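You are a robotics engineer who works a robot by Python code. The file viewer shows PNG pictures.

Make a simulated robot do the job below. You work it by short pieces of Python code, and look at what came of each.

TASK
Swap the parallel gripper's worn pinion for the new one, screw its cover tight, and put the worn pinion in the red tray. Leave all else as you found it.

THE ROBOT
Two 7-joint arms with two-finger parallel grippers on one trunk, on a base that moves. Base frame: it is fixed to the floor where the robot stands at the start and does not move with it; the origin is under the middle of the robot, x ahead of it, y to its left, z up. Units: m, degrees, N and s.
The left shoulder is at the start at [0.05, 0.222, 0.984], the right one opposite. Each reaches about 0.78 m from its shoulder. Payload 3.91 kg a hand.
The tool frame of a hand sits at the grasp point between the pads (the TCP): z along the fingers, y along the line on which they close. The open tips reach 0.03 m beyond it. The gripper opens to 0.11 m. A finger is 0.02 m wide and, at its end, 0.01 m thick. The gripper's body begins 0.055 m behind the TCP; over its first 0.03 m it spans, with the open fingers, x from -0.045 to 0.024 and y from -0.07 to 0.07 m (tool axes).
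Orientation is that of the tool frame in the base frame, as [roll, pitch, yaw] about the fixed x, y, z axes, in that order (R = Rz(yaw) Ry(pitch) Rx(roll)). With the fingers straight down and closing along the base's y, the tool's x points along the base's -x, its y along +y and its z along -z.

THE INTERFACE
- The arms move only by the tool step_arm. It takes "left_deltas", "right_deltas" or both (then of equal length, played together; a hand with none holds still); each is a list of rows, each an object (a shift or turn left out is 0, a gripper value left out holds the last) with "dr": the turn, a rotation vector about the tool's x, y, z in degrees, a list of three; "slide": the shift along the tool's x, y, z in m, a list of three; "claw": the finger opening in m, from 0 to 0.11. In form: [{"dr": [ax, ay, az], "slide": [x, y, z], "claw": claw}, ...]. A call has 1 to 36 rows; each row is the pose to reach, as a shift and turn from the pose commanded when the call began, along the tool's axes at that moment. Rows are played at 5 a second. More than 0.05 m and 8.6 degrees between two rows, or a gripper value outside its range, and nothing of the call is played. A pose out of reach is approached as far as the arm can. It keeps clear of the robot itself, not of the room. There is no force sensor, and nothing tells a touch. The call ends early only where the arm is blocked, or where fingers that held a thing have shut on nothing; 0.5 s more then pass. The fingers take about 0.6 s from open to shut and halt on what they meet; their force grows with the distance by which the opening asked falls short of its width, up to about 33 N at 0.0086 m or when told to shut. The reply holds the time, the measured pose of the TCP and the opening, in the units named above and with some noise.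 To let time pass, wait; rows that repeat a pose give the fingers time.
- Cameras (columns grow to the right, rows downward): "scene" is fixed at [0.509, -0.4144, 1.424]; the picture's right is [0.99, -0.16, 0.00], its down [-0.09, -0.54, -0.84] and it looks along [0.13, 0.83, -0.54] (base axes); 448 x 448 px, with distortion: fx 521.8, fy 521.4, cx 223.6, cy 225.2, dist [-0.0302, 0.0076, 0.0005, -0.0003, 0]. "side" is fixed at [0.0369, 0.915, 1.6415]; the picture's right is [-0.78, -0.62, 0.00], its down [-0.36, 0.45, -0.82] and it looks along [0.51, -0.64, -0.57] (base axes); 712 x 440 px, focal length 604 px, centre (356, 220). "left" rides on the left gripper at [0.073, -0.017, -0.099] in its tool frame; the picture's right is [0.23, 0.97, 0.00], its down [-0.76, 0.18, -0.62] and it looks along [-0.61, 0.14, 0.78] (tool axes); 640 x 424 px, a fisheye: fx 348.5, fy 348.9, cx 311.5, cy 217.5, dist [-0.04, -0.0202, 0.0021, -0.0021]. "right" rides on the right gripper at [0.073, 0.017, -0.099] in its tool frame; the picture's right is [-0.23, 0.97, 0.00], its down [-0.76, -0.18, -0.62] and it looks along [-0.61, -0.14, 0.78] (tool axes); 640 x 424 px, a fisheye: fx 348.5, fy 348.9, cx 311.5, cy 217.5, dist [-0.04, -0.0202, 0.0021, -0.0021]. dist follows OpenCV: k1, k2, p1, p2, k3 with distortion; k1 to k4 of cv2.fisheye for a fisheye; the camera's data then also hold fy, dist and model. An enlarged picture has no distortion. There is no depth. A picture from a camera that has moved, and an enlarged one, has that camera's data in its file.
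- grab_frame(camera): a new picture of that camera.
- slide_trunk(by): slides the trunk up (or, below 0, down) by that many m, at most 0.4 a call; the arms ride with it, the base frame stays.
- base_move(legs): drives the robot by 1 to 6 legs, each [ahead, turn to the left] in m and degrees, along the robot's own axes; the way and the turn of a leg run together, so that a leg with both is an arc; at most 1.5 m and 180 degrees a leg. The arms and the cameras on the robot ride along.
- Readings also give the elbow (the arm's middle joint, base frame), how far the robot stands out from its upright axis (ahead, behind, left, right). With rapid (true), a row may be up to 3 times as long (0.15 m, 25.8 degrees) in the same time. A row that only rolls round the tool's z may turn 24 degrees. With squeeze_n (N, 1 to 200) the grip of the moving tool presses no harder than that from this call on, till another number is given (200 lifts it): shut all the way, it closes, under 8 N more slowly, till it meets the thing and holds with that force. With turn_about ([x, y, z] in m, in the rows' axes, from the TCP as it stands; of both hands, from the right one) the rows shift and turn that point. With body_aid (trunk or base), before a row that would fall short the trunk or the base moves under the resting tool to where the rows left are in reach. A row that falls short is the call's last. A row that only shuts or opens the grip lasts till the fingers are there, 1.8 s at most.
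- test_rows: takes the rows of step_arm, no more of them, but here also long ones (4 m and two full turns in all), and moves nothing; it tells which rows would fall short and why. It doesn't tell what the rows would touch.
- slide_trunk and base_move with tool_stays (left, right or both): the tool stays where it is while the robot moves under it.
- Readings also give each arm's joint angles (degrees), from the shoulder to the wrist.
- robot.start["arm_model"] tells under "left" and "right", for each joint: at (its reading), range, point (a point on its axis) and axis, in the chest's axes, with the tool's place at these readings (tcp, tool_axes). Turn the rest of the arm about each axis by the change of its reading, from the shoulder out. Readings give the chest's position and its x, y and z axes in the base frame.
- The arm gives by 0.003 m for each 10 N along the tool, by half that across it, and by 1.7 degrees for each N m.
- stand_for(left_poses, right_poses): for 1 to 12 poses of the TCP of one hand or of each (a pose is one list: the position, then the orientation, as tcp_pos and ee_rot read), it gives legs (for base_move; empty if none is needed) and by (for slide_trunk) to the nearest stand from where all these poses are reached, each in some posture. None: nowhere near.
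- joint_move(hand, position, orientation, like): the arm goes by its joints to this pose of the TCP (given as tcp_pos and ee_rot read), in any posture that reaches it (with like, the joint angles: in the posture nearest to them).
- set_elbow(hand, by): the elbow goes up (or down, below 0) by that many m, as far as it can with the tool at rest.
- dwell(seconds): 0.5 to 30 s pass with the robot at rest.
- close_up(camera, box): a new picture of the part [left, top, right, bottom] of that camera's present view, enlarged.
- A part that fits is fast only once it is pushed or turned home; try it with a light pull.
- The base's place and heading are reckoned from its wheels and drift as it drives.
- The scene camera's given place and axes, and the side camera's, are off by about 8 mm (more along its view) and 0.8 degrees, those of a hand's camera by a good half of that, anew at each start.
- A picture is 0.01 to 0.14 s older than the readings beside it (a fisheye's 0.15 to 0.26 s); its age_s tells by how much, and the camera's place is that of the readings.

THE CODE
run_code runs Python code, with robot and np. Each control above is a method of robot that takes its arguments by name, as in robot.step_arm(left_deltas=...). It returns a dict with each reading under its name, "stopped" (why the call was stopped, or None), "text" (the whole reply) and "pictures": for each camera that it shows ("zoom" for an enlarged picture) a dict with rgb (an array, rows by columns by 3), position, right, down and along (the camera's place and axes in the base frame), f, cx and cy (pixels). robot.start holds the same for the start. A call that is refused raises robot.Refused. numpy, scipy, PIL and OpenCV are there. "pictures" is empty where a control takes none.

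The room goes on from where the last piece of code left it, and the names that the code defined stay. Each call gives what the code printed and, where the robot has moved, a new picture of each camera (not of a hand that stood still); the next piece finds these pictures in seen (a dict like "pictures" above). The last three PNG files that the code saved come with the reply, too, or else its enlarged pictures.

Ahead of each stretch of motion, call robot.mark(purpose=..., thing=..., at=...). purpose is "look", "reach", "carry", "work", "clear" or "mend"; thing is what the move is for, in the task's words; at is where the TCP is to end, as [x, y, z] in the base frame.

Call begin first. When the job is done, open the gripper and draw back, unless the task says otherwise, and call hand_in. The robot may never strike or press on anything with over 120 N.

Request:
begin()

```text
The code runs in /workdir/runs/start0.
clock: 0.0
left_tcp_pos: [0.372, 0.369, 1.0483]
left_ee_rot: [-180.0, 0.1, -179.9]
left_finger_gap: 0.1101
left_joint angles: [-11.7, 127.2, 31.4, 92.3, 127.9, -102.1, 20.9]
left_elbow: [0.1055, 0.4522, 1.1672]
right_tcp_pos: [0.402, -0.025, 1.0584]
right_ee_rot: [-180.0, 0.0, -180.0]
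right_finger_gap: 0.1104
right_joint angles: [116.2, 12.2, -74.0, 77.1, -67.7, 115.2, -106.4]
right_elbow: [0.3105, -0.2657, 1.1176]
trunk travel left (down, up): [-0.226, 0.256]
robot x, y, heading: [-0.0009, -0.0028, -0.2]
stands out: [0.448, 0.293, 0.524, 0.334]
chest position: [-0.0002, 0.0013, 0.9842]
chest axes: [[1.0, 0.0, 0.0], [0.0, 1.0, 0.0], [0.0, 0.0, 1.0]]
at 0 s; pictures: scene, right, left, side
```

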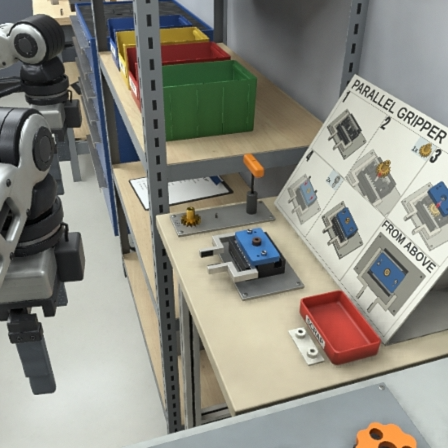

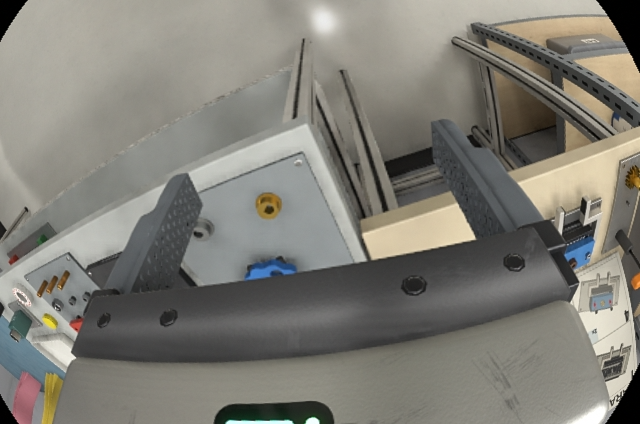

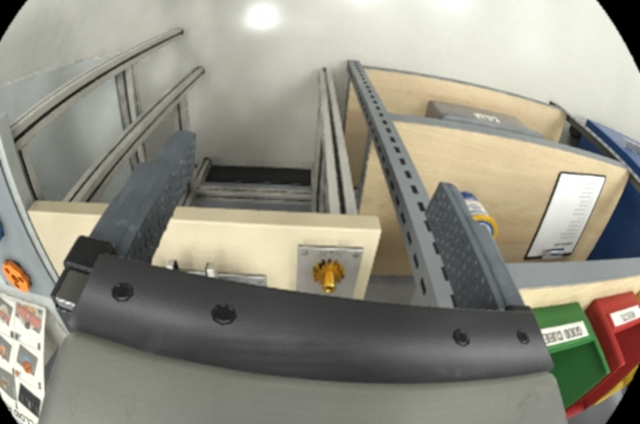

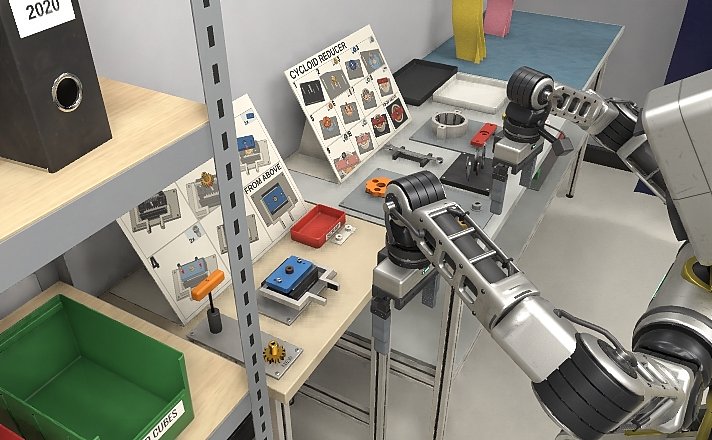

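```python
from PIL import Image
import cv2
def save(p,name):
    Image.fromarray(np.asarray(p['rgb']).astype(np.uint8)).save(name)
def cu(cam,box,name=None):
    r=robot.close_up(camera=cam,box=box)
    p=r['pictures']['zoom']
    if name: save(p,name)
    return p
a=cu('scene',[270,70,448,345],'a.png')
b=cu('scene',[190,205,310,325],'b.png')
c=cu('scene',[160,140,280,260],'c.png')
print({k:(v if k!='rgb' else v.shape) for k,v in b.items()})
print(robot.start.keys())
print(robot.start['arm_model'])
```

```text
{'position': array([ 0.509 , -0.4144,  1.424 ]), 'right': array([ 0.9874, -0.1584,  0.    ]), 'down': array([-0.0862, -0.5369, -0.8392]), 'along': array([ 0.1329,  0.8286, -0.5438]), 'f': 1942.9, 'cx': 125.3, 'cy': 75.3, 'age_s': 0.111, 'rgb': (448, 448, 3)}
dict_keys(['stopped', 'text', 'clock', 'left_tcp_pos', 'left_ee_rot', 'left_finger_gap', 'left_joint angles', 'left_elbow', 'right_tcp_pos', 'right_ee_rot', 'right_finger_gap', 'right_joint angles', 'right_elbow', 'trunk travel left (down, up)', 'robot x, y, heading', 'stands out', 'chest position', 'chest axes', 'pictures', 'arm_model'])
{'left': {'at': [-11.67, 127.23, 31.45, 92.29, 127.95, -102.12, 20.88], 'range': [[-66.0, 170.0], [-23.0, 147.0], [-147.0, 147.0], [2.0, 144.0], [-164.0, 164.0], [-115.0, 115.0], [-172.0, 172.0]], 'point': [[0.05, 0.1578, 0.0], [0.05, 0.2222, 0.0], [0.0609, 0.2933, 0.0529], [0.1048, 0.4529, 0.181], [0.1922, 0.4366, 0.2124], [0.3712, 0.3686, 0.2536], [0.3712, 0.3686, 0.1986]], 'axis': [[0.0, -1.0, 0.0], [0.9793, 0.0, -0.2022], [-0.1224, -0.7962, -0.5925], [0.3735, 0.5161, -0.7708], [-0.9139, 0.3471, -0.2104], [-0.355, -0.9348, -0.0003], [-0.0005, -0.0001, 1.0]], 'slides': [False, False, False, False, False, False, False], 'tcp': [0.3713, 0.3686, 0.0636], 'tool_axes': [[-1.0, -0.0014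, -0.0005], [-0.0014, 1.0, 0.0001], [0.0005, 0.0001, -1.0]]}, 'right': {'at': [116.16, 12.19, -73.96, 77.1, -67.66, 115.16, -106.37], 'range': [[-66.0, 170.0], [-23.0, 147.0], [-147.0, 147.0], [2.0, 144.0], [-164.0, 164.0], [-115.0, 115.0], [-172.0, 172.0]], 'point': [[0.05, -0.1578, 0.0], [0.05, -0.2222, 0.0], [0.1283, -0.2411, 0.0385], [0.3123, -0.2663, 0.135], [0.3526, -0.1945, 0.181], [0.4025, -0.0244, 0.2643], [0.4025, -0.0244, 0.2093]], 'axis': [[0.0, -1.0, 0.0], [0.4408, 0.0, -0.8976], [0.8774, -0.2111, 0.4309], [-0.476, -0.27, 0.837], [0.2547, 0.8686, 0.4251], [-0.9595, 0.2817, -0.0007], [0.0006, -0.0003, -1.0]], 'slides': [False, False, False, False, False, False, False], 'tcp': [0.4026, -0.0245, 0.0743], 'tool_axes': [[-1.0, -0.0001, -0.0006], [-0.0001, 1.0, -0.0003], [0.0006, -0.0003, -1.0]]}}
at 0 s; pictures: a.png, b.png, c.png
```

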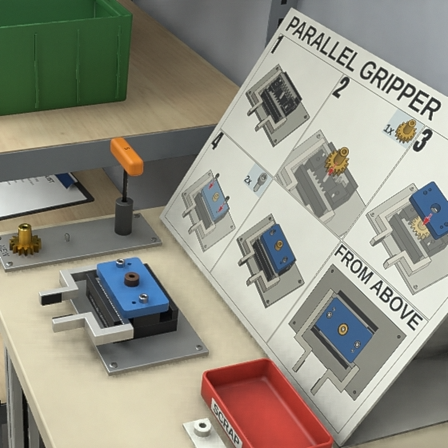

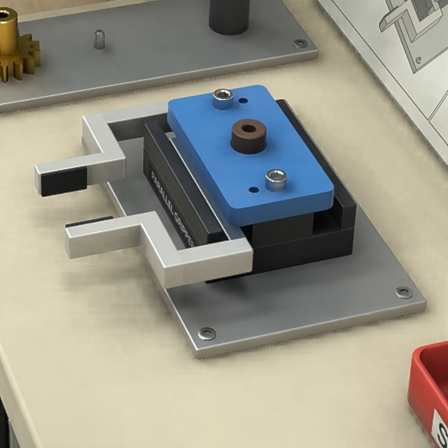

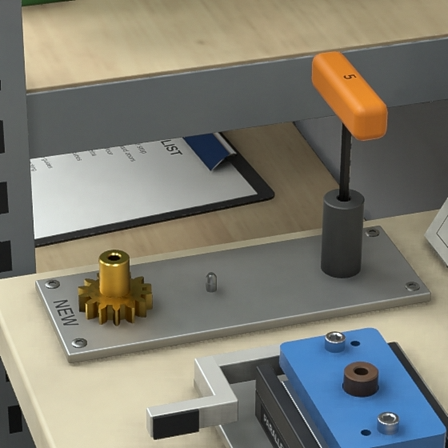

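```python
def big(p,name,s=2):
    im=Image.fromarray(np.asarray(p['rgb']).astype(np.uint8))
    im.resize((im.width*s,im.height*s),Image.LANCZOS).save(name)
a=cu('scene',[315,85,390,160]); big(a,'a.png')
b=cu('scene',[345,130,448,233]); big(b,'b.png')
c=cu('scene',[275,150,375,250]); big(c,'c.png')
```

```text
at 0 s; pictures: a.png, b.png, c.png
```

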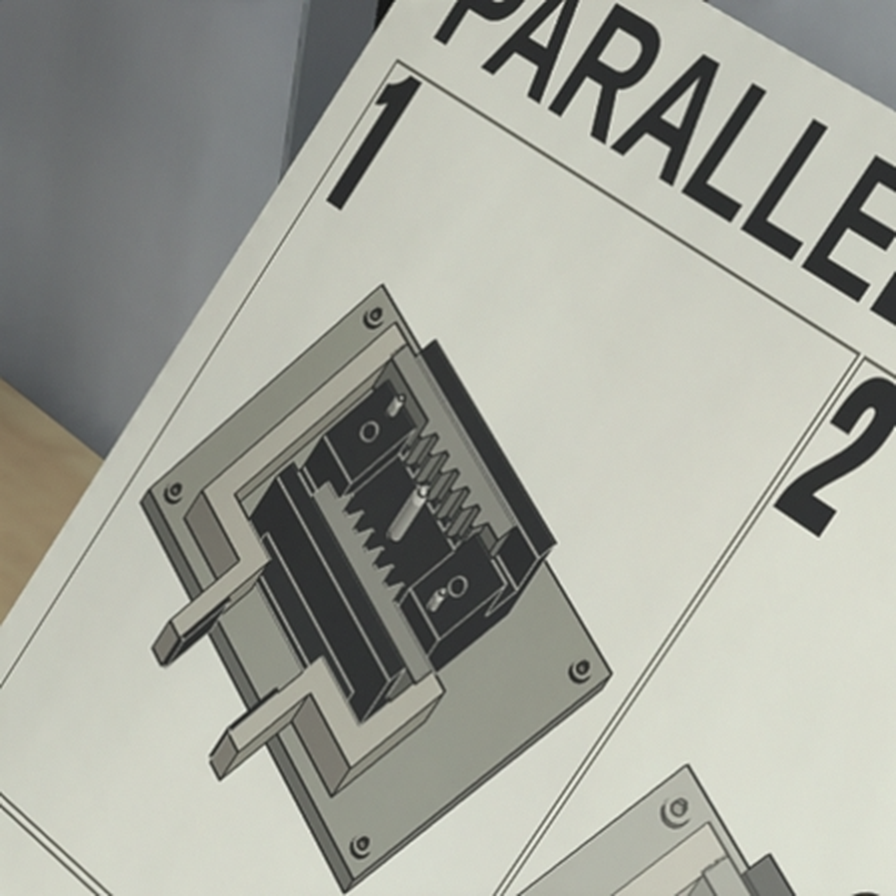

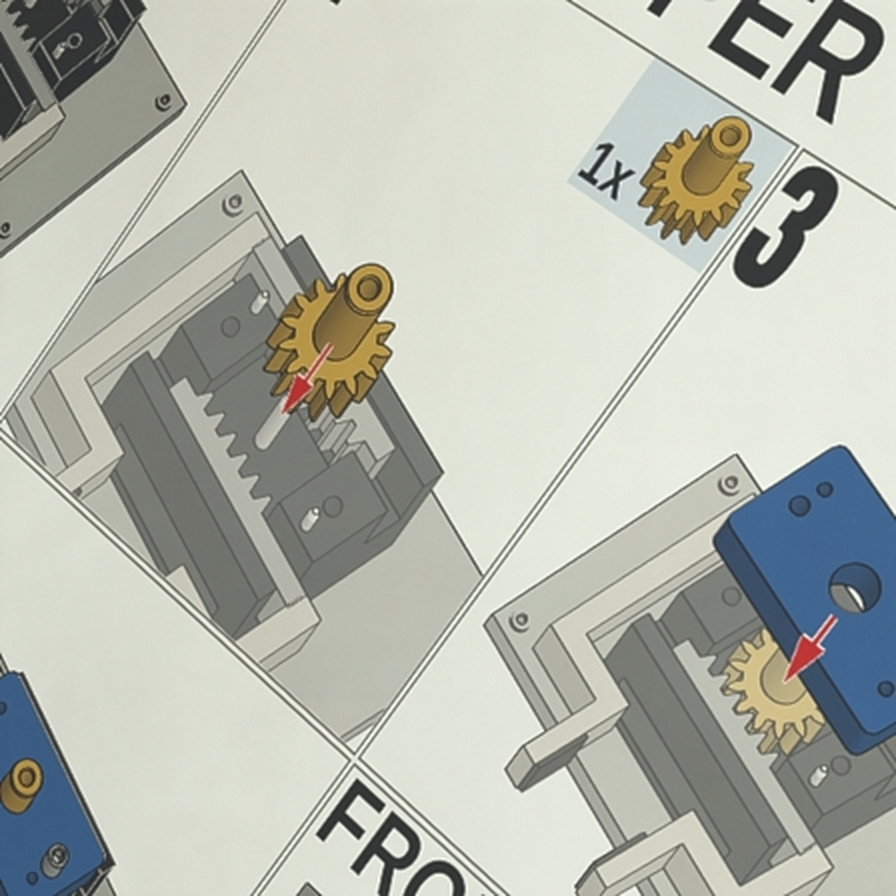

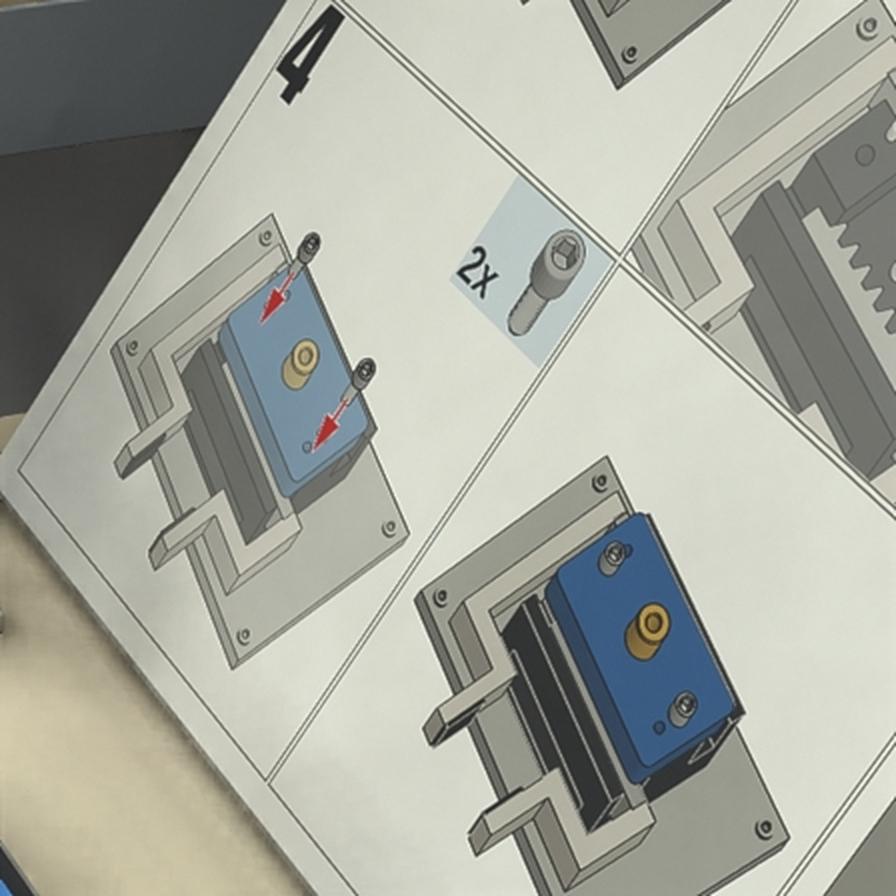

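```python
a=cu('scene',[345,225,445,325]); big(a,'a.png')
b=cu('scene',[280,280,390,390]); big(b,'b.png')
c=cu('side',[235,195,365,325]); big(c,'c.png')
```

```text
at 0 s; pictures: a.png, b.png, c.png
```

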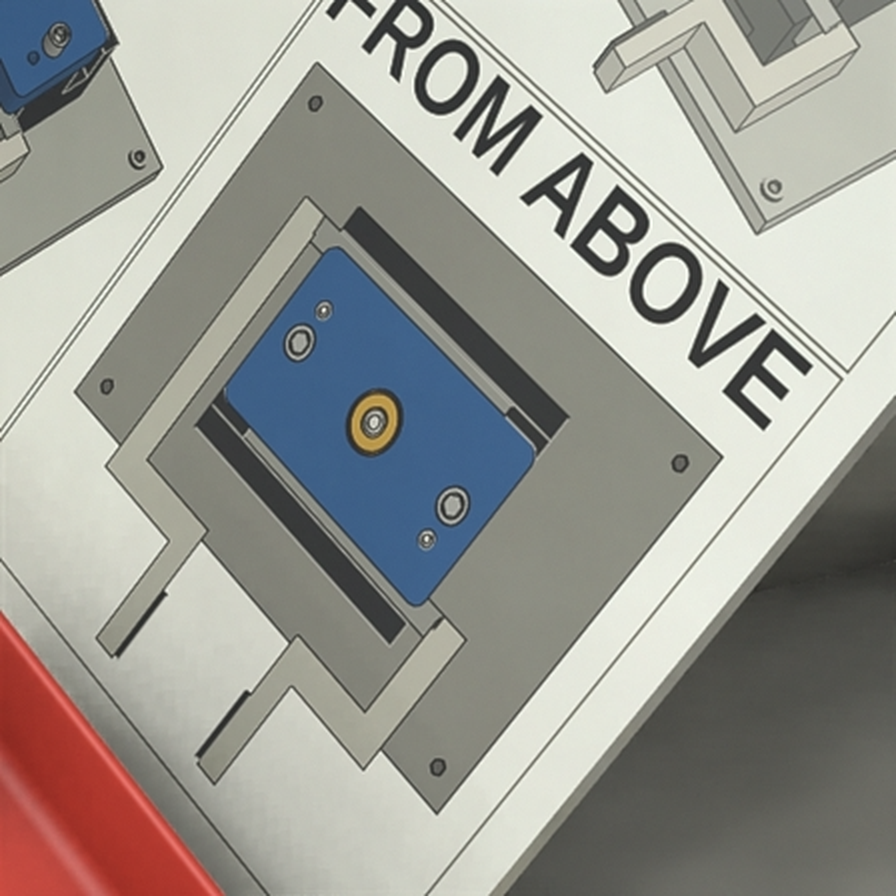

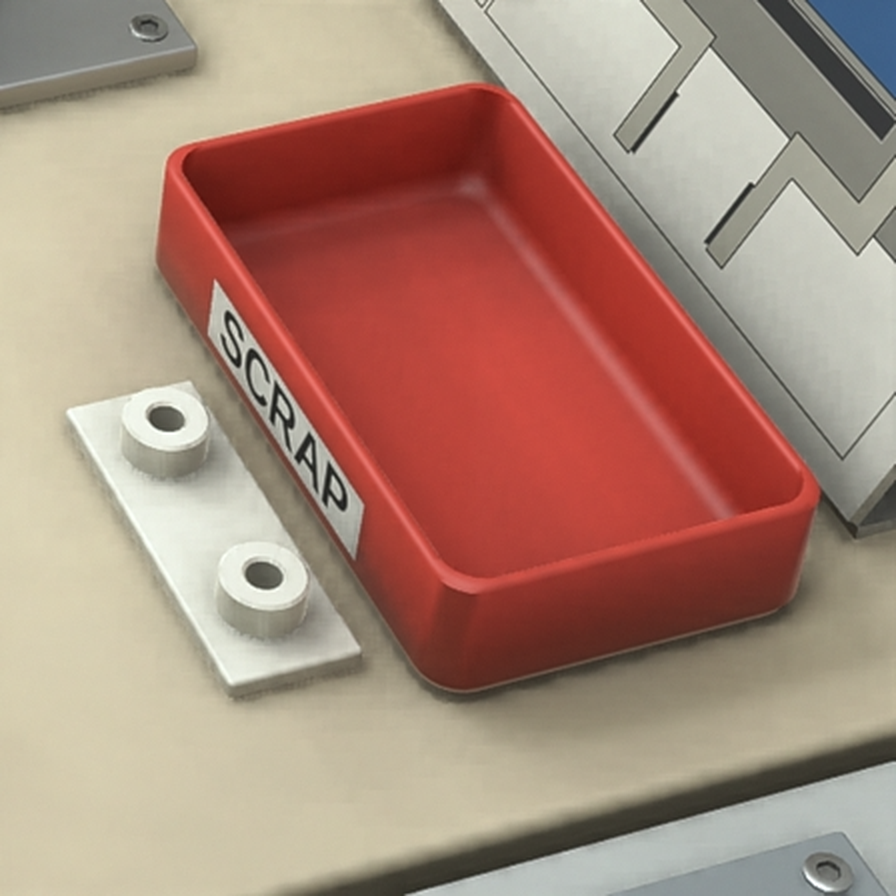

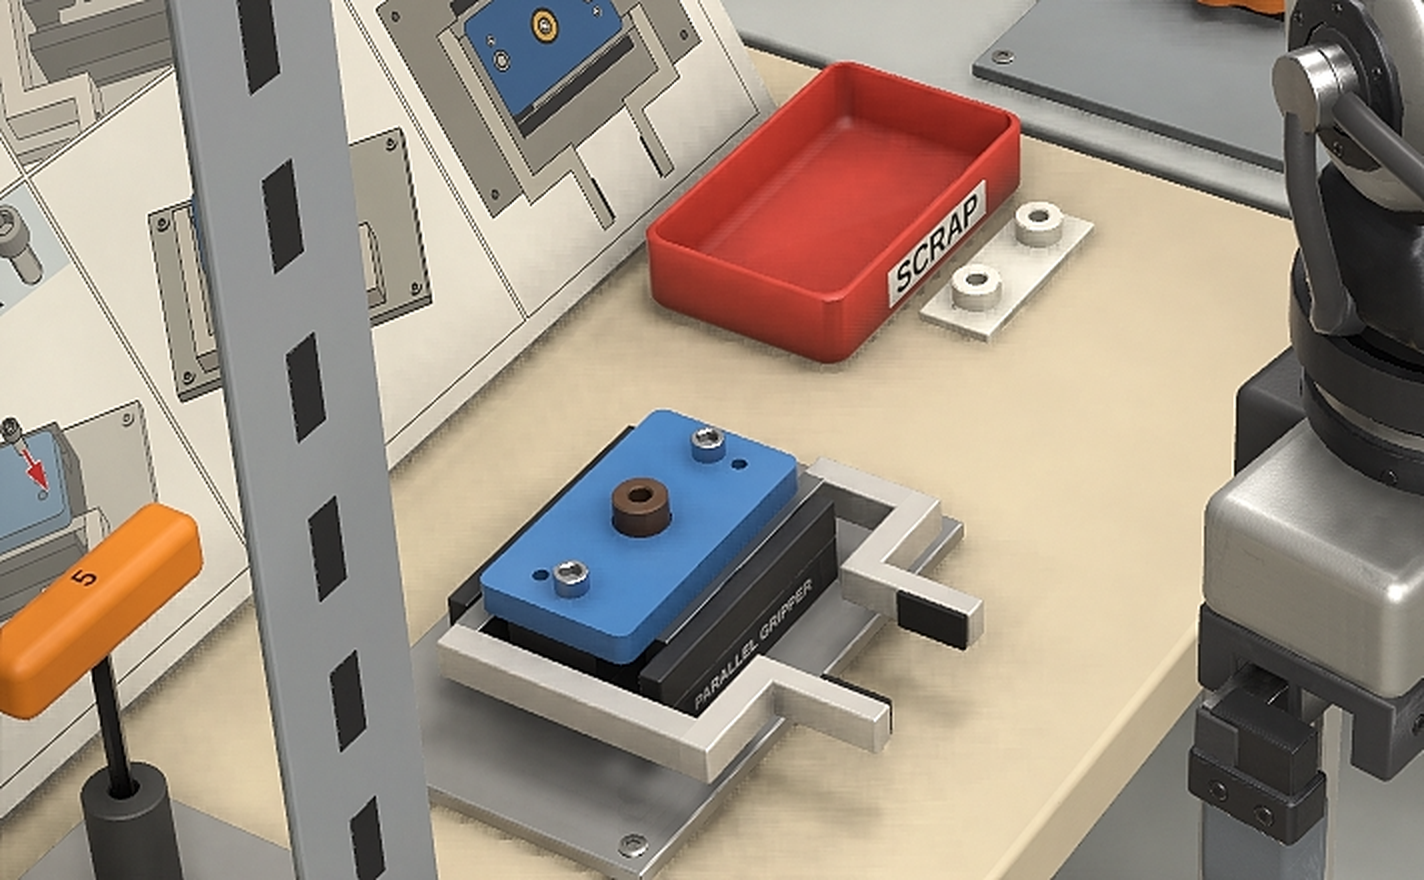

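```python
S={}
S['sc_cov']=cu('scene',[220,210,295,285]); big(S['sc_cov'],'a.png')
S['sd_cov']=cu('side',[240,240,358,313]); big(S['sd_cov'],'b.png')
S['sd_key']=cu('side',[170,260,320,385]); big(S['sd_key'],'c.png')
for k,p in S.items(): print(k,{k:(v if k!='rgb' else v.shape) for k,v in p.items()})
```

```text
sc_cov {'position': array([ 0.509 , -0.4144,  1.424 ]), 'right': array([ 0.9874, -0.1584,  0.    ]), 'down': array([-0.0862, -0.5369, -0.8392]), 'along': array([ 0.1329,  0.8286, -0.5438]), 'f': 3112.0, 'cx': 21.6, 'cy': 90.5, 'age_s': 0.111, 'rgb': (448, 448, 3)}
sd_cov {'position': array([0.0369, 0.915 , 1.6415]), 'right': array([-0.7826, -0.6225,  0.    ]), 'down': array([-0.3561,  0.4477, -0.8202]), 'along': array([ 0.5106, -0.6419, -0.572 ]), 'f': 3643.2, 'cx': 699.6, 'cy': -120.5, 'age_s': 0.109, 'rgb': (440, 712, 3)}
sd_key {'position': array([0.0369, 0.915 , 1.6415]), 'right': array([-0.7826, -0.6225,  0.    ]), 'down': array([-0.3561,  0.4477, -0.8202]), 'along': array([ 0.5106, -0.6419, -0.572 ]), 'f': 2127.6, 'cx': 746.7, 'cy': -140.8, 'age_s': 0.109, 'rgb': (440, 712, 3)}
at 0 s; pictures: a.png, b.png, c.png
```

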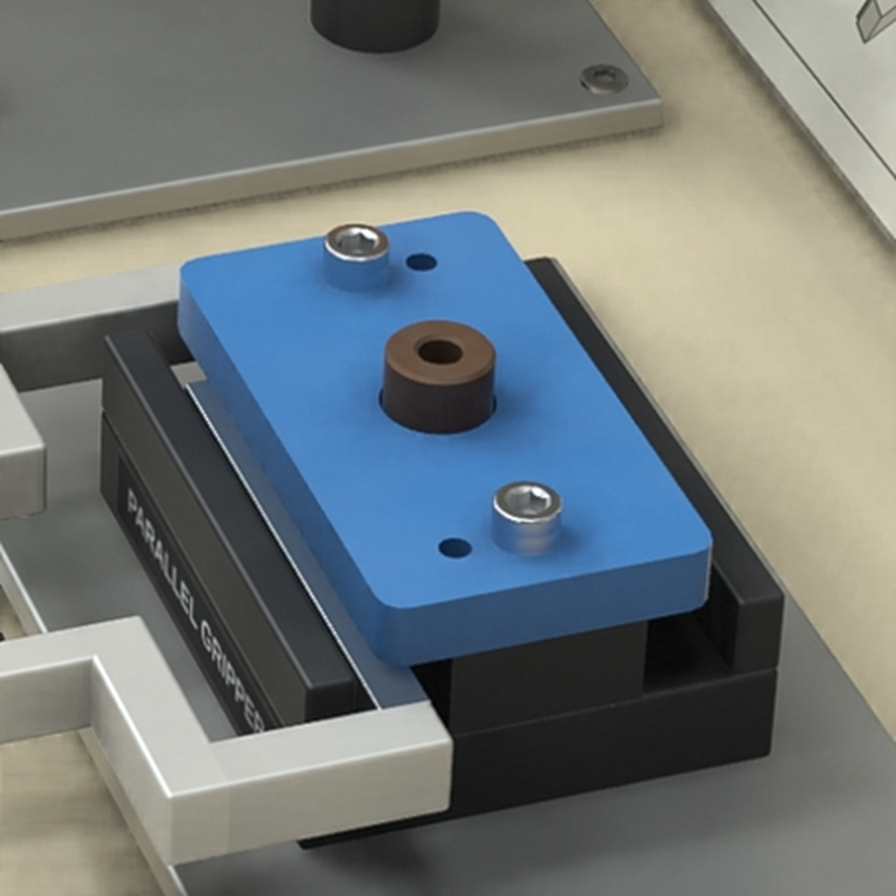

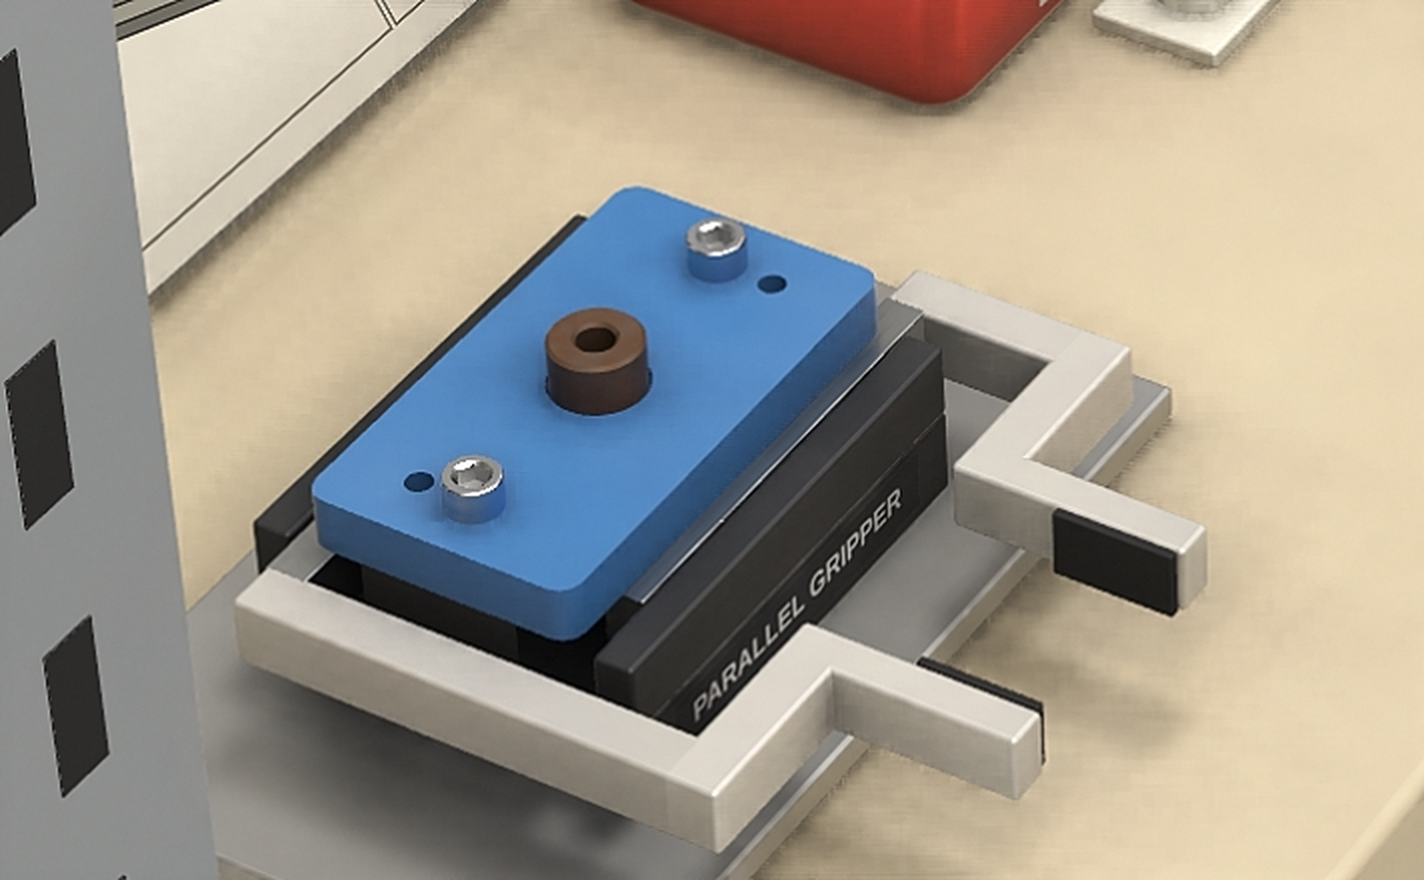

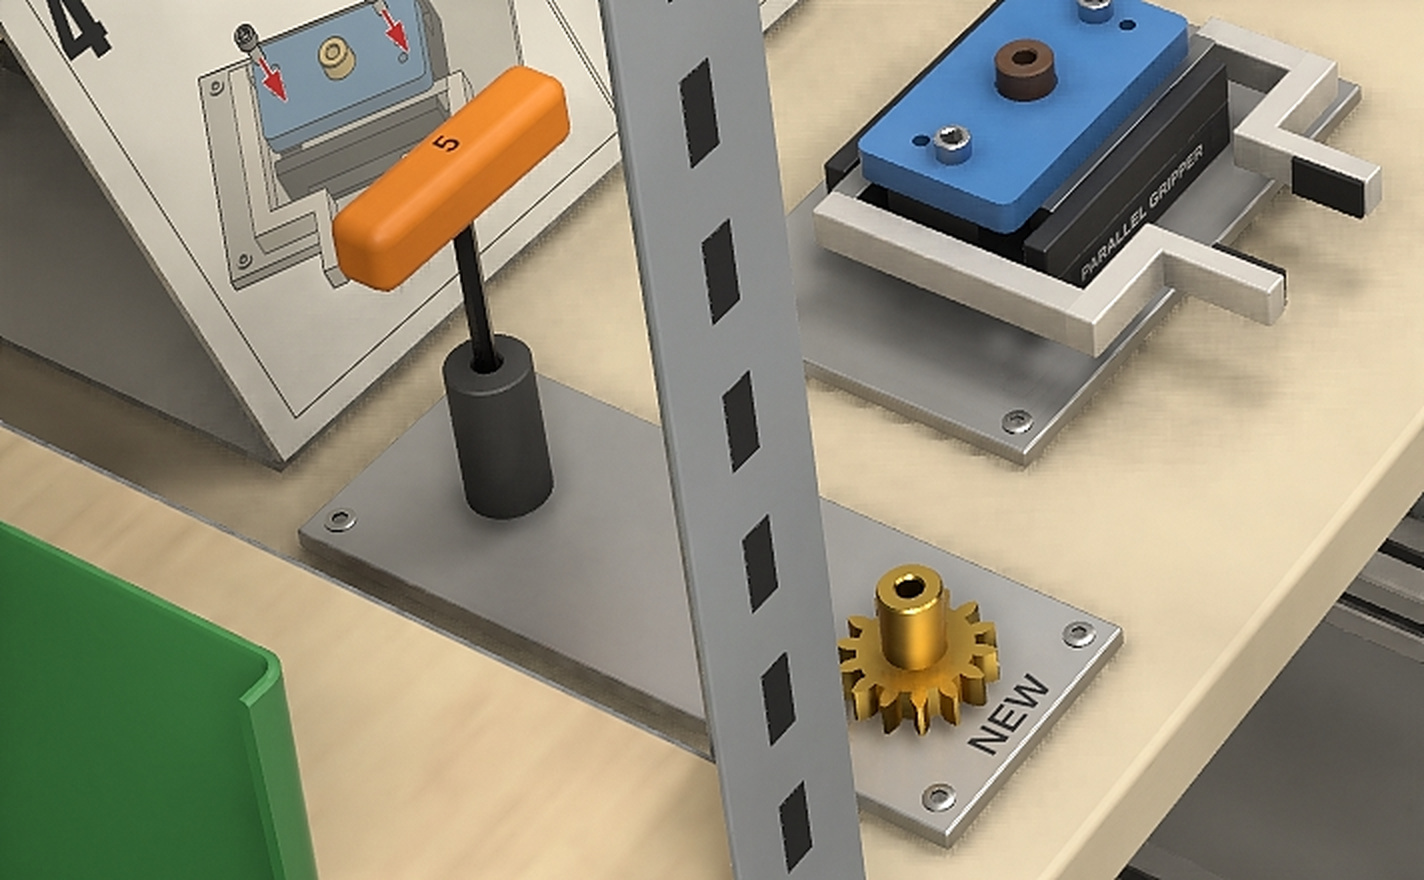

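```python
S['sc_key']=cu('scene',[210,148,285,223]); big(S['sc_key'],'a.png')
S['sc_new']=cu('scene',[160,180,235,255]); big(S['sc_new'],'b.png')
S['sc_hold']=cu('scene',[280,280,390,390]);
S['sd_hold']=cu('side',[235,195,365,325]);
S['l_new']=cu('left',[275,225,381,305]); big(S['l_new'],'c.png')
from scipy.spatial.transform import Rotation as Rot
def ray(p,u,v,s=2):
    # u,v in the s-times enlarged picture
    u=(u+0.5)/s-0.5; v=(v+0.5)/s-0.5
    d=np.array(p['right'])*(u-p['cx'])/p['f']+np.array(p['down'])*(v-p['cy'])/p['f']+np.array(p['along'])
    return np.array(p['position']),d/np.linalg.norm(d)
def tri(rays):
    A=np.zeros((3,3));b=np.zeros(3)
    for o,d in rays:
        M=np.eye(3)-np.outer(d,d);A+=M;b+=M@o
    x=np.linalg.solve(A,b)
    return x,[float(np.linalg.norm(np.cross(x-o,d))) for o,d in rays]
np.set_printoptions(precision=4,suppress=True)
for n,a,b in [('screwL',(356,241),(472,475)),('screwR',(527,500),(716,237)),('hub',(440,351),(596,339)),('dowL',(421,262),(418,482)),('dowR',(455,547),(772,284))]:
    print(n,tri([ray(S['sc_cov'],*a),ray(S['sd_cov'],*b)]))
for n,a,b in [('h1',(165,417),(976,279)),('h2',(264,575),(1039,215))]:
    print(n,tri([ray(S['sc_hold'],*a),ray(S['sd_hold'],*b)]))
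print({k:(v if k!='rgb' else v.shape) for k,v in S['l_new'].items()})
print({k:(v if k!='rgb' else v.shape) for k,v in robot.start['pictures']['left'].items()})
```

```text
screwL (array([0.6768, 0.3378, 0.9152]), [0.0003126105533683549, 0.0003126105533683222])
screwR (array([0.6877, 0.2712, 0.9144]), [0.0005340815036183207, 0.0005340815036183255])
hub (array([0.6823, 0.3044, 0.9176]), [0.00041856565977908106, 0.0004185656597794215])
dowL (array([0.6872, 0.3395, 0.9093]), [0.00038105226969380044, 0.0003810522696937365])
dowR (array([0.6774, 0.2695, 0.9088]), [0.0006781130099942684, 0.000678113009994464])
h1 (array([0.7117, 0.1231, 0.8729]), [0.0017484218626703017, 0.0017484218626703484])
h2 (array([0.7183, 0.0832, 0.8725]), [0.0018822447493125353, 0.0018822447493125603])
{'position': array([0.2986, 0.3502, 1.1456]), 'right': array([-0.2286,  0.9735, -0.0008]), 'down': array([0.761 , 0.1792, 0.6235]), 'along': array([ 0.6071,  0.1419, -0.7819]), 'f': 2031.9, 'cx': 218.6, 'cy': 33.0, 'age_s': 0.216, 'rgb': (640, 640, 3)}
{'position': array([0.2986, 0.3502, 1.1456]), 'right': array([-0.2286,  0.9735, -0.0008]), 'down': array([0.761 , 0.1792, 0.6235]), 'along': array([ 0.6071,  0.1419, -0.7819]), 'f': 348.5, 'cx': 311.5, 'cy': 217.5, 'fy': 348.9, 'dist': array([-0.04  , -0.0202,  0.0021, -0.0021]), 'model': 'fisheye', 'age_s': 0.216, 'rgb': (424, 640, 3)}
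at 0 s; pictures: a.png, b.png, c.png
```

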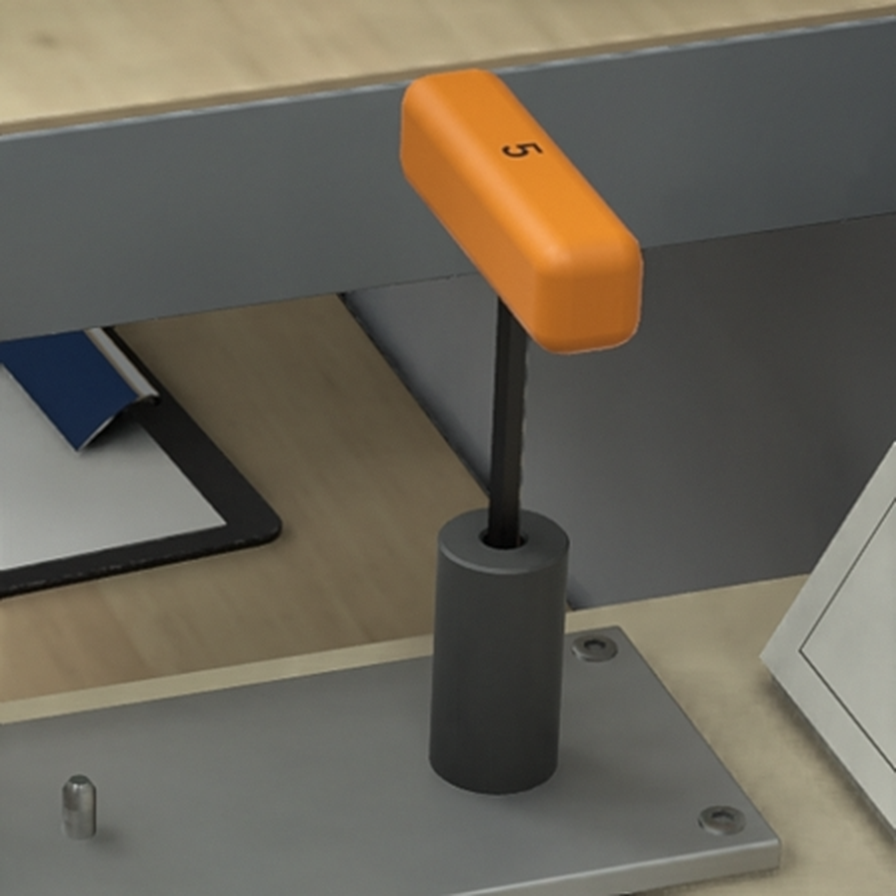

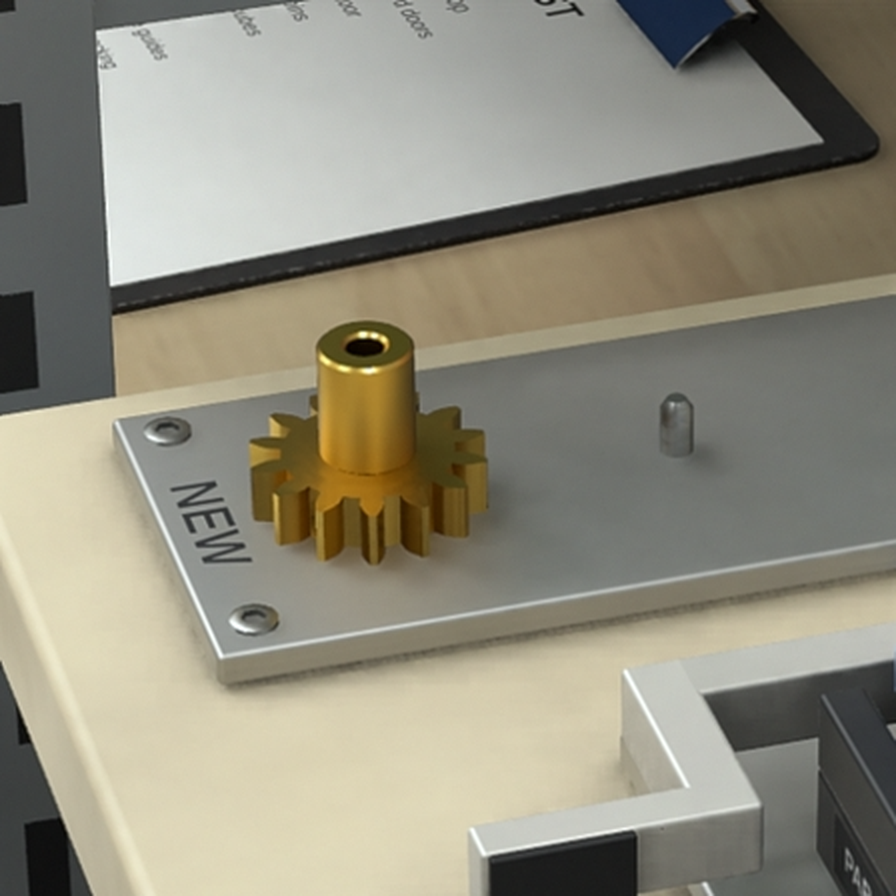

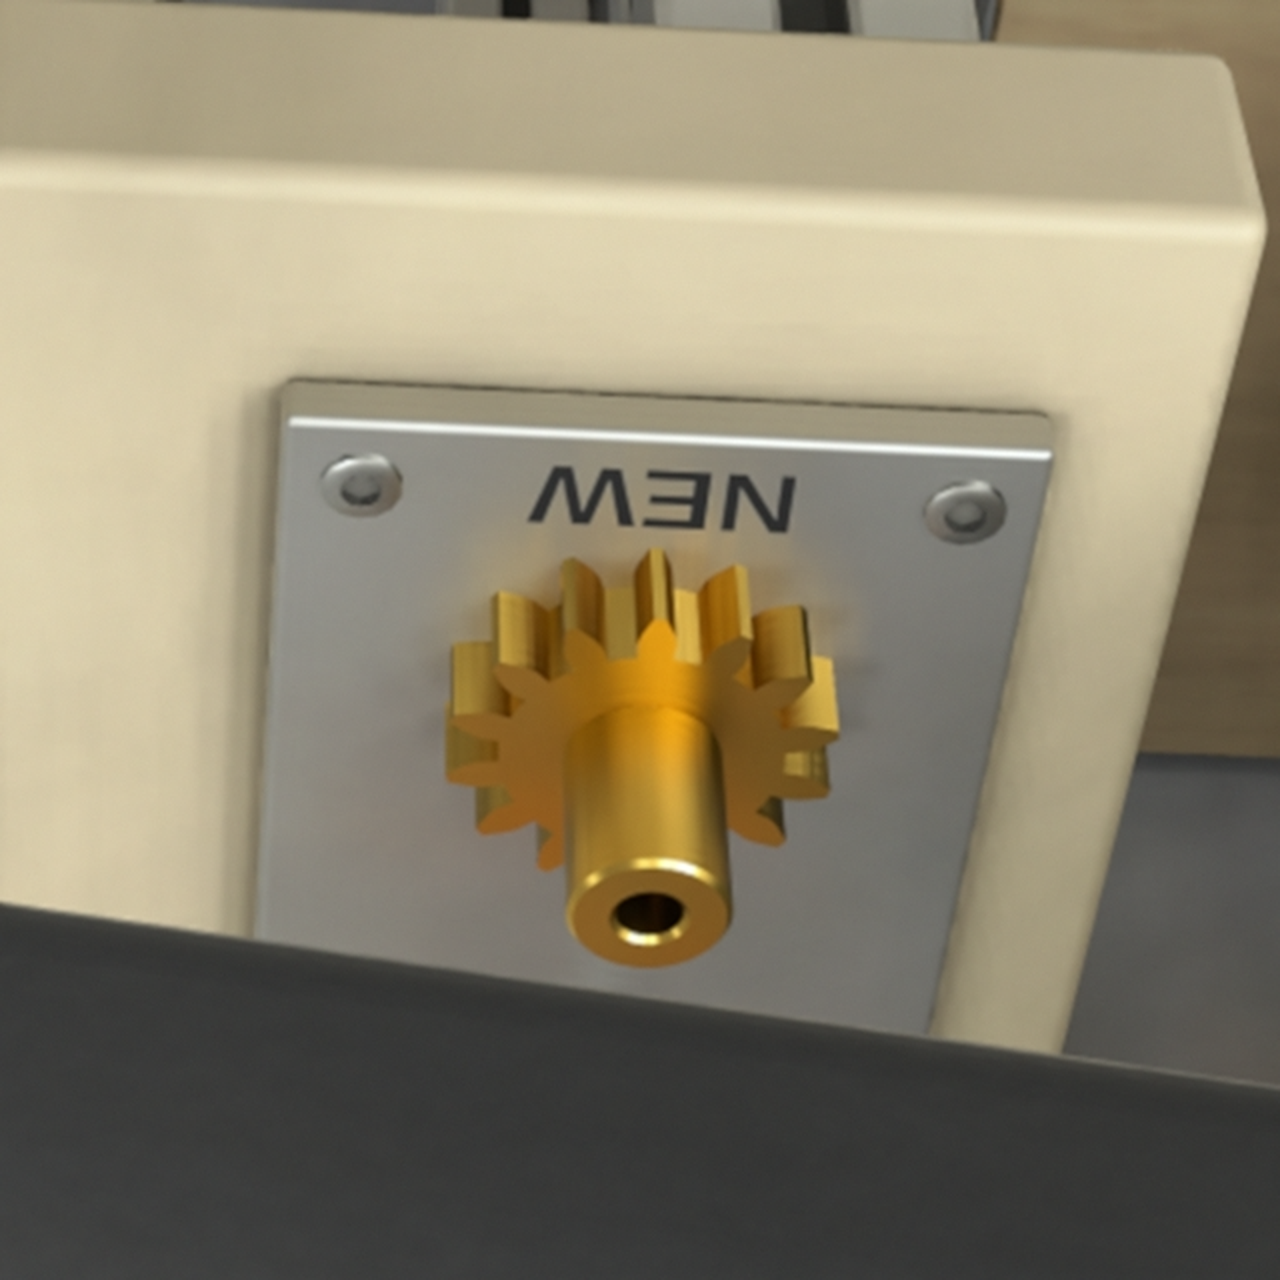

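```python
P={}
def T(n,*obs):
    x,e=tri([ray(S[k],u,v) for k,u,v in obs]); P[n]=x; print(n,x,np.round(e,4)); return x
T('newtop',('sc_new',365,346),('sd_key',909,586))
T('newtop3',('sc_new',365,346),('sd_key',909,586),('l_new',648,915))
T('bolt_nl',('sc_new',167,430),('sd_key',938,796))
T('bolt_nl3',('sc_new',167,430),('sd_key',938,796),('l_new',965,514))
T('bolt_nr',('sc_new',254,618),('sd_key',1079,633))
T('bolt_nr3',('sc_new',254,618),('sd_key',1079,633),('l_new',361,487))
T('bolt_fl',('sc_key',594,646),('sd_key',340,519))
T('holdtop',('sc_key',504,541),('sd_key',487,364))
T('five',('sc_key',521,151),('sd_key',447,143))
def onz(p,u,v,z,s=2):
    o,d=ray(p,u,v,s); return o+d*(z-o[2])/d[2]
z=P['five'][2]
for uv in [(415,80),(490,70),(632,238),(545,255)]: print('keycorner',onz(S['sc_key'],*uv,z))
for uv in [(515,68),(562,85),(385,232),(335,212)]: print('keycorner sd',onz(S['sd_key'],*uv,z))
T('plate_bot_corner',('sc_new',222,686),('sd_key',1123,645))
T('plate_top_corner',('sc_new',220,658),('sd_key',1122,629))
T('tray1',('sc_hold',175,155),('sd_hold',835,300))
T('tray2',('sc_hold',460,588),('sd_hold',1018,120))
T('tray3',('sc_hold',812,498),('sd_hold',845,63))
T('tray4',('sc_hold',495,87),('sd_hold',650,235))
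for uv in [(172,262),(487,207),(720,553),(385,612)]: print('covercorner',onz(S['sc_cov'],*uv,0.909))
```

```text
newtop [0.5829 0.4494 0.9015] [0.0002 0.0002]
newtop3 [0.584  0.4435 0.9003] [0.0043 0.0046 0.0065]
bolt_nl [0.5514 0.4743 0.8733] [0.0004 0.0004]
bolt_nl3 [0.553  0.4681 0.8719] [0.0047 0.0049 0.007 ]
bolt_nr [0.5608 0.4166 0.8726] [0.0005 0.0005]
bolt_nr3 [0.5618 0.4107 0.8722] [0.0037 0.0049 0.0063]
bolt_fl [0.7324 0.5028 0.8718] [0.0003 0.0003]
holdtop [0.708  0.469  0.9138] [0.0003 0.0003]
five [0.7083 0.4689 0.9852] [0.0008 0.0008]
keycorner [0.6973 0.4987 0.9852]
keycorner [0.7103 0.5005 0.9852]
keycorner [0.7198 0.437  0.9852]
keycorner [0.7052 0.4334 0.9852]
keycorner sd [0.7159 0.4407 0.9852]
keycorner sd [0.7022 0.4379 0.9852]
keycorner sd [0.6939 0.4986 0.9852]
keycorner sd [0.7084 0.5013 0.9852]
plate_bot_corner [0.5546 0.4083 0.8657] [0.0005 0.0005]
plate_top_corner [0.5546 0.4082 0.8711] [0.0005 0.0005]
tray1 [0.7263 0.1744 0.8888] [0.0005 0.0005]
tray2 [0.7447 0.0618 0.8871] [0.0017 0.0017]
tray3 [0.8119 0.0717 0.8873] [0.0012 0.0012]
tray4 [0.7944 0.1847 0.8883] [0.0008 0.0008]
covercorner [0.6503 0.3455 0.909 ]
covercorner [0.6999 0.3527 0.909 ]
covercorner [0.7128 0.2614 0.909 ]
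covercorner [0.664  0.2554 0.909 ]
at 0 s; pictures: none, as the robot has not moved
```

```python
for i in range(5):
    r=robot.grab_frame(camera='left')
    print({k:v for k,v in r.items() if k not in('pictures','text')}, r['pictures']['left']['position'],r['pictures']['left']['along'])
print(r['text'])
def pose(x,y,z,yaw=189): return [x,y,z,180,0,((yaw+180)%360)-180]
L=[pose(0.708,0.469,0.98),pose(0.708,0.469,1.06),pose(0.677,0.338,1.03),pose(0.688,0.271,1.03)]
R=[pose(0.677,0.338,0.94),pose(0.688,0.271,0.94),pose(0.712,0.123,0.91),pose(0.718,0.083,0.91),pose(0.77,0.123,0.92),pose(0.583,0.449,0.92)]
print(robot.stand_for(left_poses=L,right_poses=R)['text'])
print(robot.stand_for(left_poses=L+R)['text'])
S['sc_all']=cu('scene',[0,0,448,448]); big(S['sc_all'],'a.png')
S['sd_all']=cu('side',[0,0,712,440]); big(S['sd_all'],'b.png')
```

```text
{'stopped': None, 'taken': ''} [0.2986 0.3502 1.1456] [ 0.6071  0.1419 -0.7819]
{'stopped': None, 'taken': ''} [0.2986 0.3502 1.1456] [ 0.6071  0.1419 -0.7819]
{'stopped': None, 'taken': ''} [0.2986 0.3502 1.1456] [ 0.6071  0.1419 -0.7819]
{'stopped': None, 'taken': ''} [0.2986 0.3502 1.1456] [ 0.6071  0.1419 -0.7819]
{'stopped': None, 'taken': ''} [0.2986 0.3502 1.1456] [ 0.6071  0.1419 -0.7819]
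taken
legs: [[0.0, 53.1], [0.375, 0.0], [0.0, -53.1]]
by: 0.2
legs: [[0.0, 33.7], [0.2704, 0.0], [0.0, -63.7]]
by: 0.0
at 0 s; pictures: scene, side, a.png, b.png
```

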